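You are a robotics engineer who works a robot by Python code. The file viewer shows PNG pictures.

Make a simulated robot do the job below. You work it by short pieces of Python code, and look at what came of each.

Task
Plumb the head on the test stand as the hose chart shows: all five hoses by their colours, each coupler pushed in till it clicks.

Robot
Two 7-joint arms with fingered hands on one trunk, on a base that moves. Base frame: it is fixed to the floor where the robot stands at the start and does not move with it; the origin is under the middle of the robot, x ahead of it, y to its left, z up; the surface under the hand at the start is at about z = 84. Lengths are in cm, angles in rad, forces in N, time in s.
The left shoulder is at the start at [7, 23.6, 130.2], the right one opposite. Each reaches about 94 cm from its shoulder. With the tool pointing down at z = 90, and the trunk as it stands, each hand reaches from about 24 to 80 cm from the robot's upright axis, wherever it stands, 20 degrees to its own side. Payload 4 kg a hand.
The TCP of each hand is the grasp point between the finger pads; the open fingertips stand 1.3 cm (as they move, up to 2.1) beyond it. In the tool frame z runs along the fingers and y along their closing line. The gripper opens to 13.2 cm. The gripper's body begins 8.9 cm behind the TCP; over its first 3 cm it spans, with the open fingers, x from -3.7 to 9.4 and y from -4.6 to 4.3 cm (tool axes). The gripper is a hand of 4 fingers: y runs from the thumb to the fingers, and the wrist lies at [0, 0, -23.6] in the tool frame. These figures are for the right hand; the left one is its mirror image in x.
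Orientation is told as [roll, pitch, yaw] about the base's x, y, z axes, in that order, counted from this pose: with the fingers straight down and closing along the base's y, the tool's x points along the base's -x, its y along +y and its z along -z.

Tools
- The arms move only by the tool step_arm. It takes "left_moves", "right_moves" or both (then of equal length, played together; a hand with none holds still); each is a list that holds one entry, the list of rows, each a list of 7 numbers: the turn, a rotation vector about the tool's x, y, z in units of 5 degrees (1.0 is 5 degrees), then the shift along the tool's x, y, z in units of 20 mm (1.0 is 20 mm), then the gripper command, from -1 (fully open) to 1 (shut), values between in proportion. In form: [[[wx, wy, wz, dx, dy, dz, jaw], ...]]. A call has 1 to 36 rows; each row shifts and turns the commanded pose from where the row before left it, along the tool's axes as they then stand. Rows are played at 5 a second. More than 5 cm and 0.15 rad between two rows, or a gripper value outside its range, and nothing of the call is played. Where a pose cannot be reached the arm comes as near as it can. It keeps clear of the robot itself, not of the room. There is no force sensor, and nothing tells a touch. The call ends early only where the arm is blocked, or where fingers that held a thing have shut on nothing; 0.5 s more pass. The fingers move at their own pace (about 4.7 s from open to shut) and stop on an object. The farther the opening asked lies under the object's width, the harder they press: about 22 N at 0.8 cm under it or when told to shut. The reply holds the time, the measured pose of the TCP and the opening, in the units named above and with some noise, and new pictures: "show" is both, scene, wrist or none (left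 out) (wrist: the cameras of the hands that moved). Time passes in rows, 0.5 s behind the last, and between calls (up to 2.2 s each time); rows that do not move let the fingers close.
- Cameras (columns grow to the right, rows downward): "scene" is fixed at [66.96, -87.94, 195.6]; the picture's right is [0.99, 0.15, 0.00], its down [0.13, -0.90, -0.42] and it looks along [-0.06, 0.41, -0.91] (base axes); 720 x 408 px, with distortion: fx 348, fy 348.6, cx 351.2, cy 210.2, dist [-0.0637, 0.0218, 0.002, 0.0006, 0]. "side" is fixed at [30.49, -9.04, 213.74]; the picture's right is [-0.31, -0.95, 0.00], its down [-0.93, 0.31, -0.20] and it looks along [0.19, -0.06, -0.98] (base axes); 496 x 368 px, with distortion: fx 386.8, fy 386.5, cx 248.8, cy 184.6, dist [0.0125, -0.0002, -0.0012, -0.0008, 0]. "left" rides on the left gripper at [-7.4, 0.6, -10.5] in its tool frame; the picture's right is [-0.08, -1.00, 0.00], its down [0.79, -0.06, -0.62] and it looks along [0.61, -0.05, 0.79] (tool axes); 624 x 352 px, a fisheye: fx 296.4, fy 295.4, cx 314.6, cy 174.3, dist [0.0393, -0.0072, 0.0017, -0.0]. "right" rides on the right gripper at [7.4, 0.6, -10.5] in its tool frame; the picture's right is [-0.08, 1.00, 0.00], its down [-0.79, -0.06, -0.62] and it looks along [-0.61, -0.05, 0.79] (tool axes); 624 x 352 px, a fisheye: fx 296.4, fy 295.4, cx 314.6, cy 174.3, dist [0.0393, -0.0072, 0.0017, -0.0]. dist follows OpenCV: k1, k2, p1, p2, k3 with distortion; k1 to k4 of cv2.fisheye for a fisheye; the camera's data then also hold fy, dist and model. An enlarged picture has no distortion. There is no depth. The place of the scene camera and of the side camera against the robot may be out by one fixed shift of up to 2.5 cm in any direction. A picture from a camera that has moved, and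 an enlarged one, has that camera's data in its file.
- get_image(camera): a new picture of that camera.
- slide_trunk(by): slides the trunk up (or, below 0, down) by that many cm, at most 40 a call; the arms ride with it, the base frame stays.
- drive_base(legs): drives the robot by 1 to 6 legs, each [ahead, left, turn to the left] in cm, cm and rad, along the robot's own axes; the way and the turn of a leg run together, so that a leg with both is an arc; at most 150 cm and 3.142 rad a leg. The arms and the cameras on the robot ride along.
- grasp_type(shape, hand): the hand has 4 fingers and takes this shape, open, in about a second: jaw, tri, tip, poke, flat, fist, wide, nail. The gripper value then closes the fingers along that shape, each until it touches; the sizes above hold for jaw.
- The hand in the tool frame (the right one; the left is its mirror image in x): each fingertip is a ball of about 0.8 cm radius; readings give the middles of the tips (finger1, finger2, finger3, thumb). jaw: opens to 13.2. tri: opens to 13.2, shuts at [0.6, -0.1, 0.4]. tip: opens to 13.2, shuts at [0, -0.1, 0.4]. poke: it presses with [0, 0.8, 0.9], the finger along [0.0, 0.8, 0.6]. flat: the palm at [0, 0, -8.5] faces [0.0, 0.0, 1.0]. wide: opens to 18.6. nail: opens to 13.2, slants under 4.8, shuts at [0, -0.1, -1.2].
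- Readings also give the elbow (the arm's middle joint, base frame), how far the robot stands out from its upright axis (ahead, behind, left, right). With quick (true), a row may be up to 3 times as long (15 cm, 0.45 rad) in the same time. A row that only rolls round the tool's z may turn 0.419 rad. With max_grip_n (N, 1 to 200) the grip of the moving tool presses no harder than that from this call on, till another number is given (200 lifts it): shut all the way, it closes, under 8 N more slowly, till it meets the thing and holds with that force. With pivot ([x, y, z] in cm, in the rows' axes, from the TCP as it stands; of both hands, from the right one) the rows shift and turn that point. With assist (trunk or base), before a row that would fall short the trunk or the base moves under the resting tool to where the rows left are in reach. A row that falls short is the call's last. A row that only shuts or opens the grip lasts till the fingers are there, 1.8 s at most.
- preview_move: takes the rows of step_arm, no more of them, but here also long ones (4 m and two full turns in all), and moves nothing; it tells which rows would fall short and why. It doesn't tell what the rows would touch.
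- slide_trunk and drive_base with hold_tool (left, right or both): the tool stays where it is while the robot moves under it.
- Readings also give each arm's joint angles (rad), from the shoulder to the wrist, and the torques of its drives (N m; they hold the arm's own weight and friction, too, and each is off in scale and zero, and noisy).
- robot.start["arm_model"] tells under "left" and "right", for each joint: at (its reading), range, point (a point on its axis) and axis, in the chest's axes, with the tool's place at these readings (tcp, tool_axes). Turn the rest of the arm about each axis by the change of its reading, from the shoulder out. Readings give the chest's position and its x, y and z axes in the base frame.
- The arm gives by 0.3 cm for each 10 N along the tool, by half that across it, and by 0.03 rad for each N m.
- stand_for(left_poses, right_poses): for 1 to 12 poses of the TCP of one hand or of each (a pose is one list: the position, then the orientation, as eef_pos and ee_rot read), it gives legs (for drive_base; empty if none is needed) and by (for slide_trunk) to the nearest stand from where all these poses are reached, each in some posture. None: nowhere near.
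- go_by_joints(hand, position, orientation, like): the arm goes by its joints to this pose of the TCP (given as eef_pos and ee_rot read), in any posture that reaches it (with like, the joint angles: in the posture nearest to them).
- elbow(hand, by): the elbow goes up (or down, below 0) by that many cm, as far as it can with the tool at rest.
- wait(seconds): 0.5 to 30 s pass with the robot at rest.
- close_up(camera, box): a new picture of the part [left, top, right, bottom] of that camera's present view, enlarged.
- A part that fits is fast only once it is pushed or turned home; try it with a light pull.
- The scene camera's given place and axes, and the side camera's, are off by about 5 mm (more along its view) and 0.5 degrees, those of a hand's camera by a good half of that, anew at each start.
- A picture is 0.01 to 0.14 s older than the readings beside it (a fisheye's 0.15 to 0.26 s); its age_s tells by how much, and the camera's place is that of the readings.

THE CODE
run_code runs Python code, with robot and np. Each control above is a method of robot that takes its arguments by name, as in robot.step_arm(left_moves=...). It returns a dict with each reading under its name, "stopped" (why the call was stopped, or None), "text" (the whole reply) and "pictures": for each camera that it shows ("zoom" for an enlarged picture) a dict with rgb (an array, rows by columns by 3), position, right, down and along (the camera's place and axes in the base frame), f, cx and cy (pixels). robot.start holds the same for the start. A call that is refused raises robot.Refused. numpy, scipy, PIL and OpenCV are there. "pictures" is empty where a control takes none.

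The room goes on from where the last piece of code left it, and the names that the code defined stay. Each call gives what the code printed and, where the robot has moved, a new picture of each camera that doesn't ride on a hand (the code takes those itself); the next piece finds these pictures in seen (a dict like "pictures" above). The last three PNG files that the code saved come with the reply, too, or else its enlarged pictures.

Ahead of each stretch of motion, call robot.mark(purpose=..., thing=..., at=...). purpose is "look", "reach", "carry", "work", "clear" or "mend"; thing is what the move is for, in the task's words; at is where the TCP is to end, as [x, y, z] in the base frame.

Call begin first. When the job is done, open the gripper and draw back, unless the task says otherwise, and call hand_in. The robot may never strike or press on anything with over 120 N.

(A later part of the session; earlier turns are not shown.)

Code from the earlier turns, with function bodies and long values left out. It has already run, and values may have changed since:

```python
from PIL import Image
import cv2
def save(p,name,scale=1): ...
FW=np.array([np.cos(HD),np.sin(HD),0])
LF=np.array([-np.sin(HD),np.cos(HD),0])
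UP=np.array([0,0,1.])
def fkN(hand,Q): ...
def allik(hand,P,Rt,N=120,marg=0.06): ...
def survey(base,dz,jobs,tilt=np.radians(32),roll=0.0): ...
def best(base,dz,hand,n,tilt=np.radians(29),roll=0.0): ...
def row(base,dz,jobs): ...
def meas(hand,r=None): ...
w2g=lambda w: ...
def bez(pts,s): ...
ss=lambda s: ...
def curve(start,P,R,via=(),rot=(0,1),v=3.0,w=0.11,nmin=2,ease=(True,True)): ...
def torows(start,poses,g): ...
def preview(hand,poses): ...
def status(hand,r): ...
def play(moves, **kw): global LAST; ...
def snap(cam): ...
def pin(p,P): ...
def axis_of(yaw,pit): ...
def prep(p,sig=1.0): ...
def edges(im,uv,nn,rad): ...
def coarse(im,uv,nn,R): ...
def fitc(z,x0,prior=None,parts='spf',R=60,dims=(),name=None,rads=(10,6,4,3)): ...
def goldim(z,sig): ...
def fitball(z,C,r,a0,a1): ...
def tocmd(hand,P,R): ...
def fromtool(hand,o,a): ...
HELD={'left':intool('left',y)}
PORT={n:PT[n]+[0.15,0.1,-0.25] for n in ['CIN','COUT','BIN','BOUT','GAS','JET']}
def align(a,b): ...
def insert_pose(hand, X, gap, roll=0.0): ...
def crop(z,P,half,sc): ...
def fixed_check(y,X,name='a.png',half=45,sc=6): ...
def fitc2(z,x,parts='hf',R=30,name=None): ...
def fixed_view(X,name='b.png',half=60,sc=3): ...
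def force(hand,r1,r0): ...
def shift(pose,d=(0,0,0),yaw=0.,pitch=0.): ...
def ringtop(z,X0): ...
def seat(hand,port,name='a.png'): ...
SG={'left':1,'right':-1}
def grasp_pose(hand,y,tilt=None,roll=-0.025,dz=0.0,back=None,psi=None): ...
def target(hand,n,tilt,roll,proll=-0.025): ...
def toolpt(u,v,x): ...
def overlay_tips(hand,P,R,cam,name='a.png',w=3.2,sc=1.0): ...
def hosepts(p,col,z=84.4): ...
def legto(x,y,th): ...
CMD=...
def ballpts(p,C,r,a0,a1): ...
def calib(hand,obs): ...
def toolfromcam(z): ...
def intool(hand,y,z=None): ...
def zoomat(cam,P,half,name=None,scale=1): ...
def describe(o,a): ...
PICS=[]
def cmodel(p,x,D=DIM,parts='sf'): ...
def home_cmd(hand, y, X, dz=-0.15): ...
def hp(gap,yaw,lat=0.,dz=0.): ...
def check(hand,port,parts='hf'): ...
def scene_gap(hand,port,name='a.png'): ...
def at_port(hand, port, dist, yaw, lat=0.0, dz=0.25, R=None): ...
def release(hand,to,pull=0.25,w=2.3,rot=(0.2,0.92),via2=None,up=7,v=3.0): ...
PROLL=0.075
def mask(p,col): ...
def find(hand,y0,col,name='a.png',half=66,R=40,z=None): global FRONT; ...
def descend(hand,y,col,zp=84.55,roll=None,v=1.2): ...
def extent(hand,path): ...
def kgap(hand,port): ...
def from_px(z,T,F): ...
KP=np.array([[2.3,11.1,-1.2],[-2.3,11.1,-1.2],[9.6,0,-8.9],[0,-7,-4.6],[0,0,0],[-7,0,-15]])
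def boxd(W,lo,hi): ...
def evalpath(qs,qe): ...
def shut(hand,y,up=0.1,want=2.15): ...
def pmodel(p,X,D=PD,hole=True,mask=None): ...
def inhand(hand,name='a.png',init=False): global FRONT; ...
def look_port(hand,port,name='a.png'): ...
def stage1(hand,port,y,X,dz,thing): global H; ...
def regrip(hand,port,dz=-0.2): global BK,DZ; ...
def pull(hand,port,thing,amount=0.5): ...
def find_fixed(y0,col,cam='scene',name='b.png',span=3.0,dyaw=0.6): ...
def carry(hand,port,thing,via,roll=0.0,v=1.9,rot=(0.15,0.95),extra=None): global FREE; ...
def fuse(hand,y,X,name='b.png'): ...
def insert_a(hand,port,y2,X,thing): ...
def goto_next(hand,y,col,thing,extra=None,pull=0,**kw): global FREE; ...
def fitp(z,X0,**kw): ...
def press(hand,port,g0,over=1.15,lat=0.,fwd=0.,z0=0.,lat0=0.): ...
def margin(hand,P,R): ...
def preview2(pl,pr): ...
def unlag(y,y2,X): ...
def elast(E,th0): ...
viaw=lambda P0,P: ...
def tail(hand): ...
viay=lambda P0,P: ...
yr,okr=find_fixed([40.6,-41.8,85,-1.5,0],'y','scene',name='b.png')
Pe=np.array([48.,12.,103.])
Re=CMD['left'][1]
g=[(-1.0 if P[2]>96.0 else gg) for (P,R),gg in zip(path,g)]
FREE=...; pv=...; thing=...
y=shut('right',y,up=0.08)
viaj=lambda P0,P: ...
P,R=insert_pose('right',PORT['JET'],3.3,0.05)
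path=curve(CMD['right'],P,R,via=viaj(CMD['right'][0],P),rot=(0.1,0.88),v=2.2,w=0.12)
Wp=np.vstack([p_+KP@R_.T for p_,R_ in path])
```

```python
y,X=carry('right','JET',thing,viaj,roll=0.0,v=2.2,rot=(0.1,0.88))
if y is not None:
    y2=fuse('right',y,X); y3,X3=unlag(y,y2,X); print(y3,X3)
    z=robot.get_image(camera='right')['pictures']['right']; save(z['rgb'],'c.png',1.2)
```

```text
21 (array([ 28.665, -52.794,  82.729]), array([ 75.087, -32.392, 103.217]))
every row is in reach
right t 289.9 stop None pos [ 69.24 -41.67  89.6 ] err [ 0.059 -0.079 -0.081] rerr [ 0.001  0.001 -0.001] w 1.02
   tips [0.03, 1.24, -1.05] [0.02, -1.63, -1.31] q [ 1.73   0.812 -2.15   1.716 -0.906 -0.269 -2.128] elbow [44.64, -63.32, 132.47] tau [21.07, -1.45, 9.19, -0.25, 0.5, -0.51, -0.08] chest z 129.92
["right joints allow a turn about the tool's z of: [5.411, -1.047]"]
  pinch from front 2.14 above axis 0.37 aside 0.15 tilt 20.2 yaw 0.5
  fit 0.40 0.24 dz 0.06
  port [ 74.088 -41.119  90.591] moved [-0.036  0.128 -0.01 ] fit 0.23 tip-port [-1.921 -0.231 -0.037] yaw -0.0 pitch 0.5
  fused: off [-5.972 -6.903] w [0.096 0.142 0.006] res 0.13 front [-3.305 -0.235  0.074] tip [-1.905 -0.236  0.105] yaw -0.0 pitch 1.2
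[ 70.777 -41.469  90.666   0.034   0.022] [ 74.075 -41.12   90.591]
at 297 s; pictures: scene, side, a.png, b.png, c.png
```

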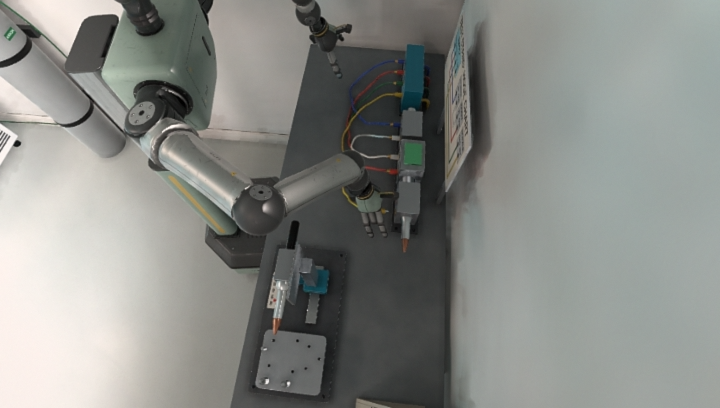

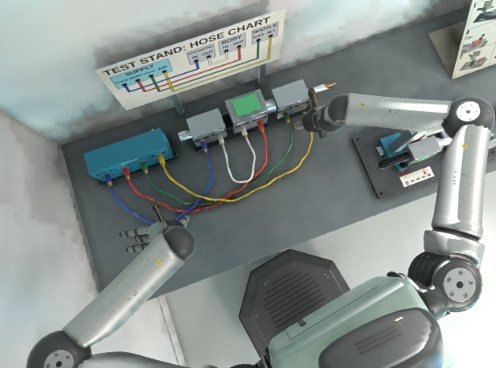

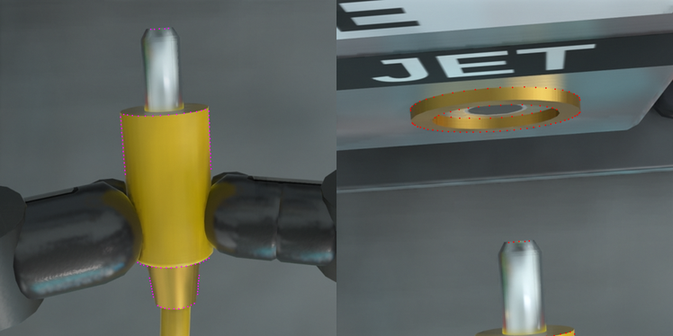

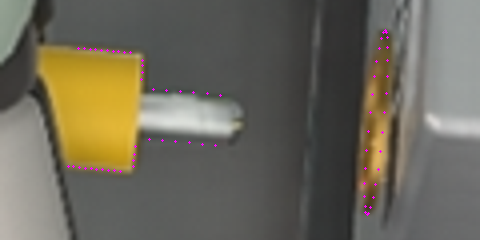

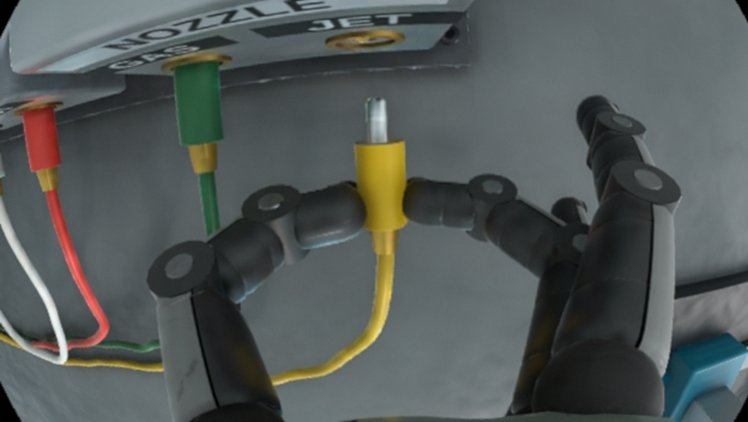

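```python
hand,port='right','JET'; s=SG[hand]
HELD[hand]=intool(hand,y3,PICS[-1][2]); PORT[port]=X3; H=home_cmd(hand,y3,X3,-0.03)
robot.mark(purpose="work",thing=thing,at=H[0].tolist())
path=curve(CMD[hand],*hp(1.65,0,0.02),v=0.8,ease=(True,False))+[hp(g_,0,0.02) for g_ in (1.3,0.95,0.65,0.45)]
r=play({hand:(path,None)}); scene_gap(hand,port,'c.png'); F=force(hand,r,FREE)[0]
yy,e=fitc(zoomat(hand,fromtool(hand,*HELD[hand])[:3]-2*FW,76),fromtool(hand,*HELD[hand]),parts='hfi',R=40); o_,a_=intool(hand,yy); sl=(HELD[hand][0]-o_)@a_; print('slip %.2f'%sl); describe(o_,a_)
if r['stopped'] is None and F[0]<9 and kgap(hand,port)<0.8 and abs(sl)<0.3:
    r=play({hand:([hp(g_,0,0.0) for g_ in (0.15,-0.2,-0.55,-0.85,-1.05)],None)}); scene_gap(hand,port,'b.png')
```

```text
right t 298.7 stop None pos [ 71.8  -41.17  89.55] err [-0.209  0.069 -0.064] rerr [-0.002  0.004 -0.001] w 0.99
   tips [0.03, 1.24, -1.05] [0.01, -1.5, -1.32] q [ 1.71   0.749 -2.138  1.58  -0.909 -0.185 -2.171] elbow [45.83, -61.56, 131.9] tau [25.05, -0.53, 9.96, -2.0, 1.16, -1.31, -0.07] chest z 129.92
["right joints allow a turn about the tool's z of: [5.585, -0.873]"]
  F [ 3.428 -0.488  3.003] front by kinematics [-0.542  0.026  0.129] idle gap -0.92
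slip 0.10
  pinch from front 2.04 above axis 0.47 aside 0.15 tilt 20.2 yaw 1.2
right t 299.9 stop None pos [ 72.48 -41.16  89.55] err [-1.029  0.047 -0.064] rerr [-0.004  0.007  0.001] w 1.0
   tips [0.03, 1.24, -1.05] [0.01, -1.5, -1.32] q [ 1.702  0.726 -2.136  1.529 -0.908 -0.159 -2.192] elbow [45.94, -60.84, 132.15] tau [29.76, -1.05, 12.94, -6.01, 3.81, -3.69, -0.1] chest z 129.94
["right joints allow a turn about the tool's z of: [5.585, -0.873]"]
  F [17.593  1.316  1.373] front by kinematics [0.141 0.014 0.131] idle gap -1.62
at 300 s; pictures: scene, side, c.png, b.png
```

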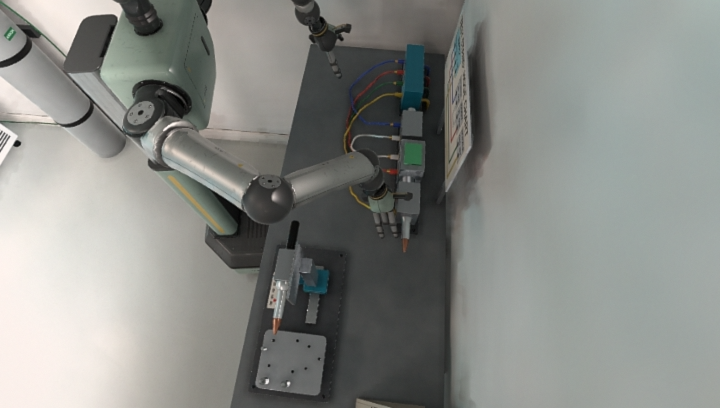

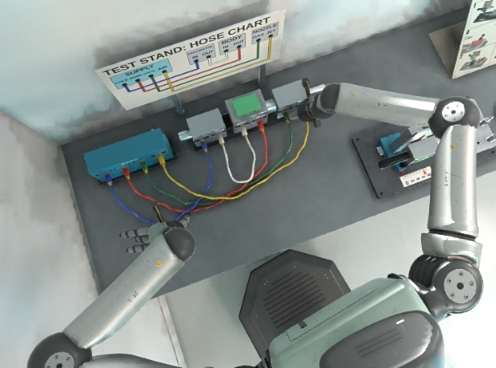

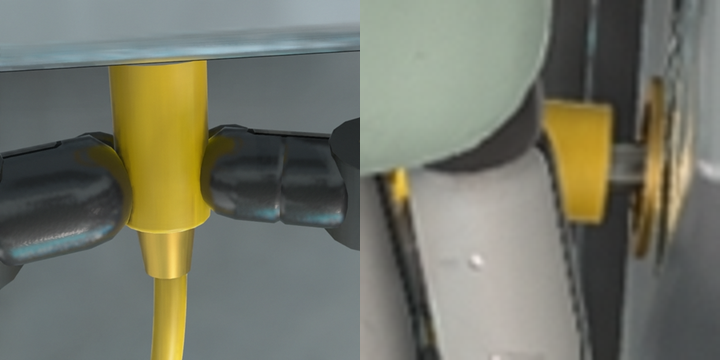

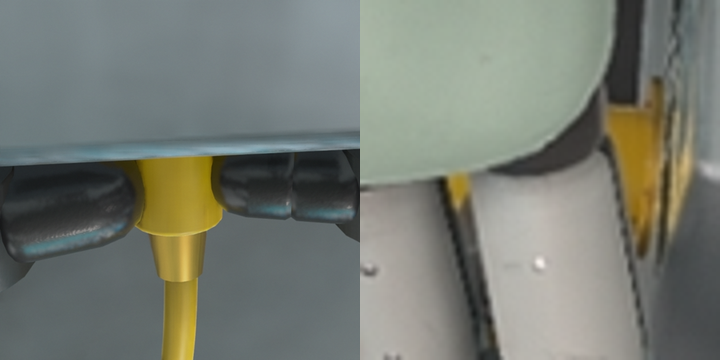

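```python
pull('right','JET',thing,0.6)
```

```text
right t 301.0 stop None pos [ 72.32 -41.23  89.65] err [0.493 0.035 0.036] rerr [ 0.001 -0.    -0.007] w 0.93
   tips [0.03, 1.24, -1.05] [0.01, -1.5, -1.32] q [ 1.723  0.744 -2.154  1.578 -0.897 -0.182 -2.162] elbow [45.72, -61.53, 132.26] tau [19.14, -1.5, 7.4, 1.99, -1.18, 1.57, -0.15] chest z 129.84
["right joints allow a turn about the tool's z of: [5.411, -1.047]"]
  F [-11.2    -0.72    3.286] front by kinematics [-0.03  -0.052  0.227] idle gap -1.39
at 301 s; pictures: scene, side, a.png
```

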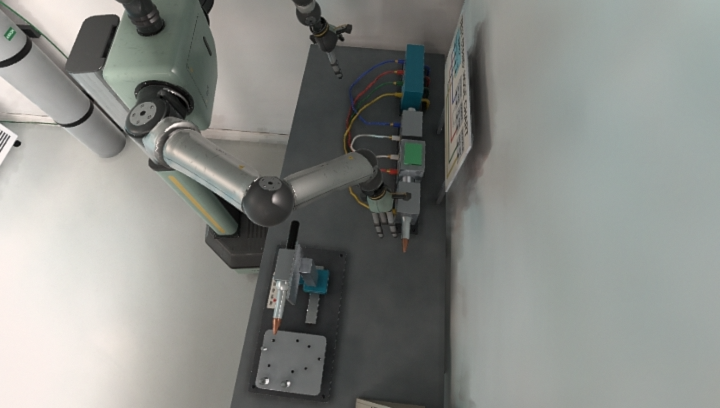

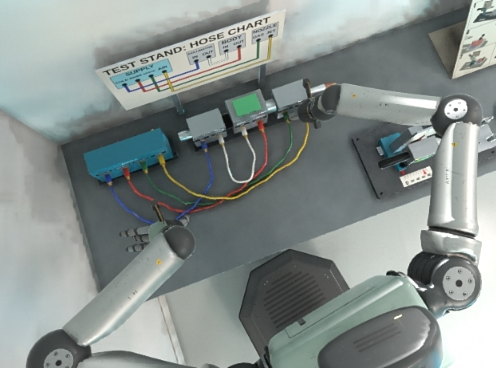

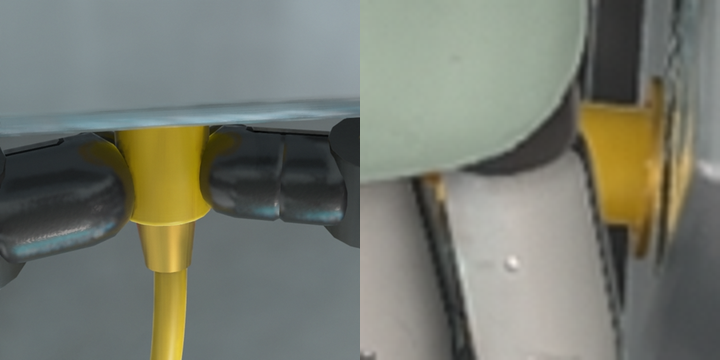

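```python
Pe=np.array([54.,-33.,104.]); Re=CMD['right'][1]
c1=shift(CMD['right'],(0.35,0,0))
path=[c1,c1]+curve(c1,Pe,Re,via=[c1[0]+UP*8-FW*4,Pe+[8,-5,-1]],v=2.8)
g=[1.0]+[w2g(2.3) if P[2]<96.0 else -1.0 for P,R in path[1:]]
Wp=np.vstack([p_+KP@R_.T for p_,R_ in path]); print(boxd(Wp,[41,-80,84],[57,-60,113]),boxd(Wp,[43,-62,99],[48,-52,106]))
pv=preview('right',path); print(pv.split('\n')[0],len(path),np.round(g,2))
if pv.startswith('every'):
    robot.mark(purpose="clear",thing="yellow hose's coupler at JET",at=Pe.tolist())
    r=play({'right':(path,g)}); print(r['stopped'])
```

```text
11.196211621582977 8.696838723634105
every row is in reach 15 [ 1.    0.65  0.65  0.65  0.65  0.65 -1.   -1.   -1.   -1.   -1.   -1.
 -1.   -1.   -1.  ]
right t 305.6 stop None pos [ 53.94 -32.96 103.91] err [-0.06  0.04 -0.09] rerr [-0.003 -0.001 -0.004] w 13.16
   tips [-0.11, 7.5, 0.48] [-0.02, -7.43, 0.39] q [ 2.094  0.682 -2.051  2.292 -1.257 -0.124 -1.438] elbow [43.26, -59.97, 143.0] tau [17.08, -1.81, 8.27, -1.49, -0.13, -0.31, -0.12] chest z 129.8
["right joints allow a turn about the tool's z of: [4.363, -1.571]"]
None
at 306 s; pictures: scene, side
```

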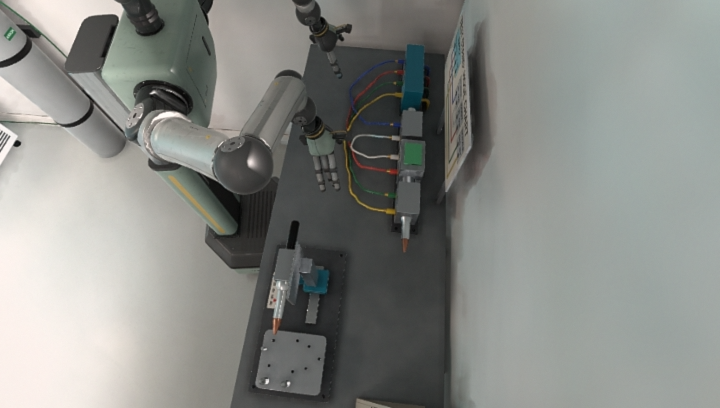

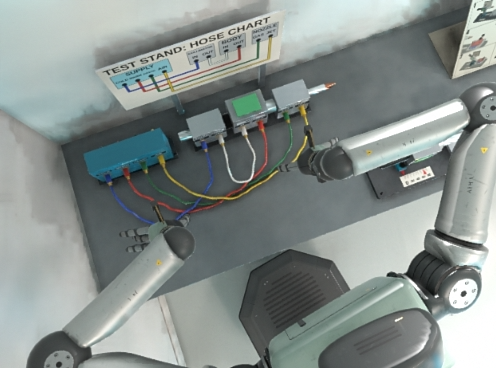

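```python
names=['COLD','WARM','ARGON','AIR','CIN','COUT','BIN','BOUT','GAS','JET']; tiles=[]
for n_ in names:
    fixed_view(PORT[n_]); t_=np.array(Image.open('b.png').convert('RGB').resize((520,260),Image.LANCZOS)).copy()
    cv2.putText(t_,n_,(6,22),cv2.FONT_HERSHEY_SIMPLEX,0.7,(255,255,0),2); tiles.append(t_)
save(np.vstack([np.hstack(tiles[i:i+2]) for i in range(0,10,2)]),'b.png')
z=robot.close_up(camera='side',box=[75,0,345,220])['pictures']['zoom']; save(z['rgb'],'a.png',1.8)
z=robot.close_up(camera='side',box=[92,5,292,125])['pictures']['zoom']; save(z['rgb'],'c.png',1.8)
```

```text
at 306 s; pictures: b.png, a.png, c.png
```

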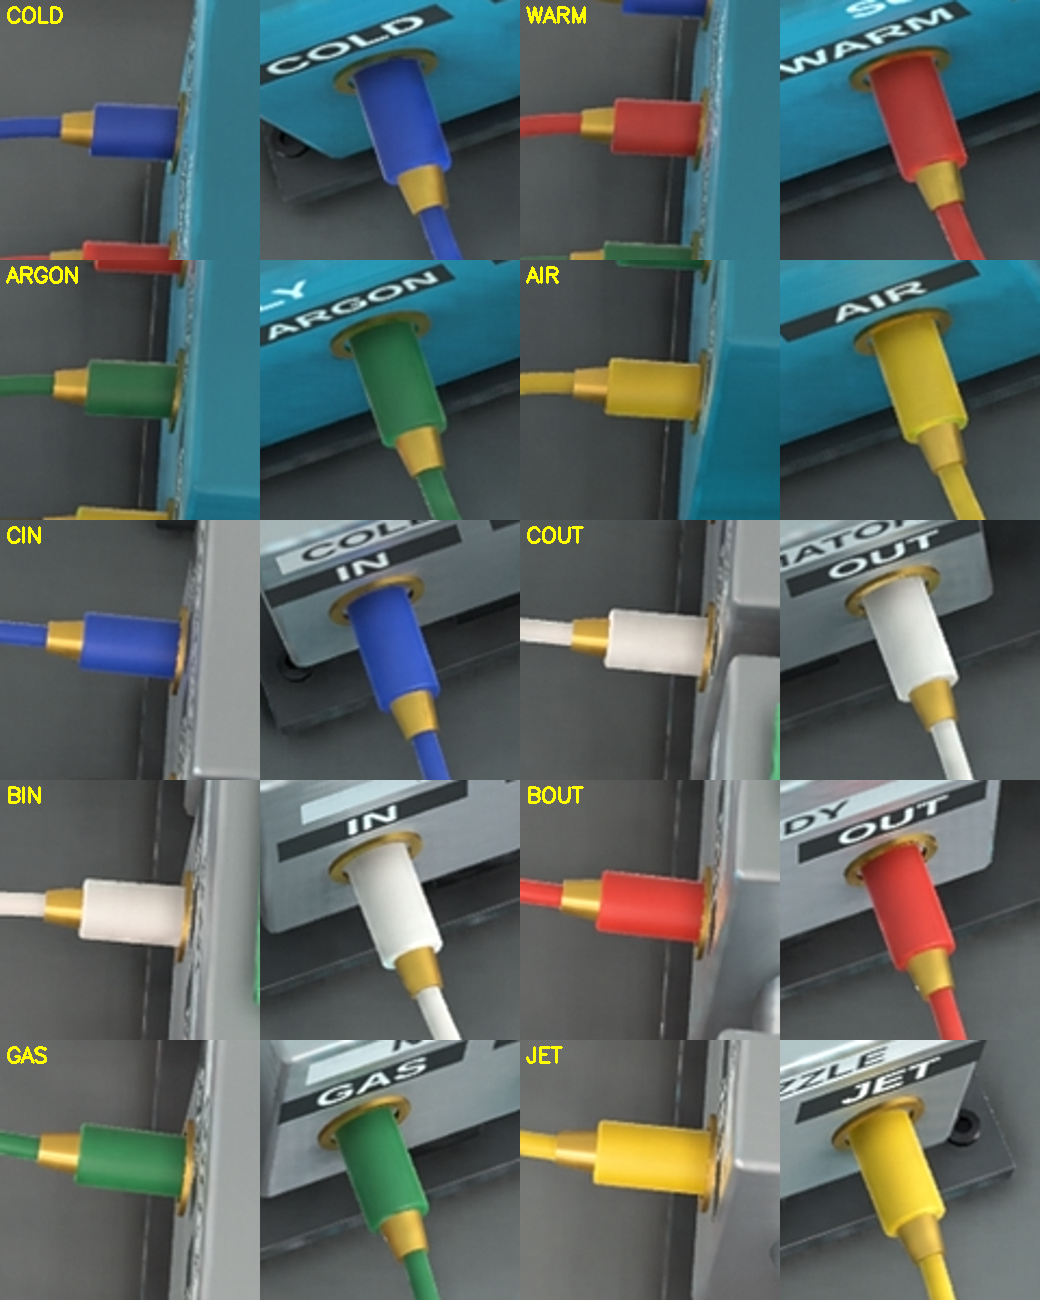

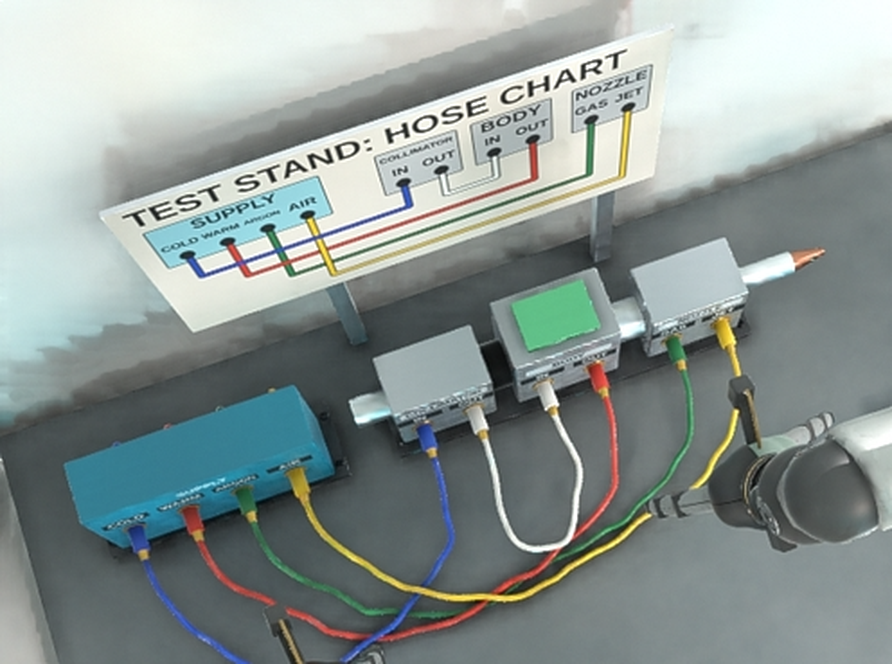

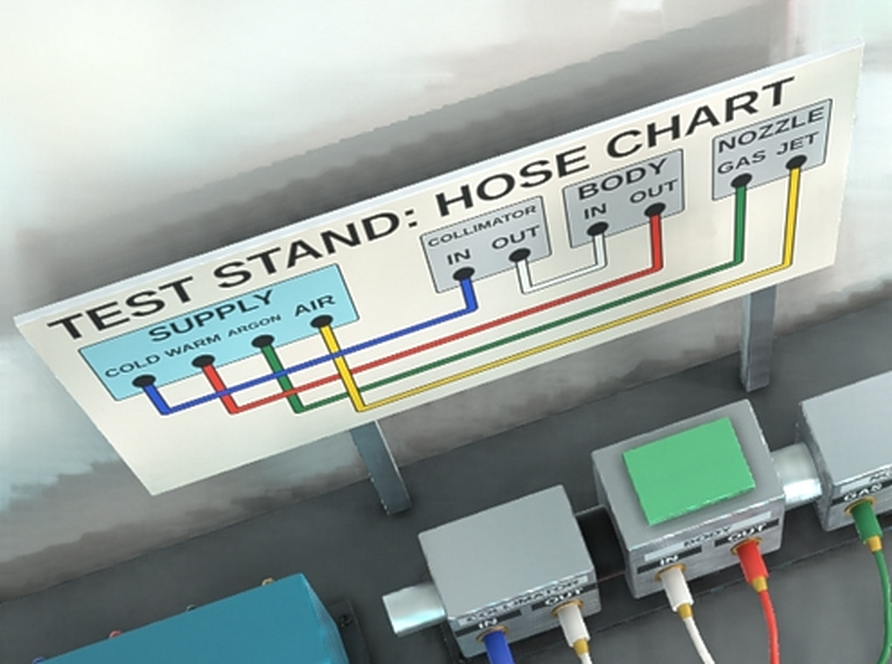

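Request:
hand_in()

```text
Handed in.
```

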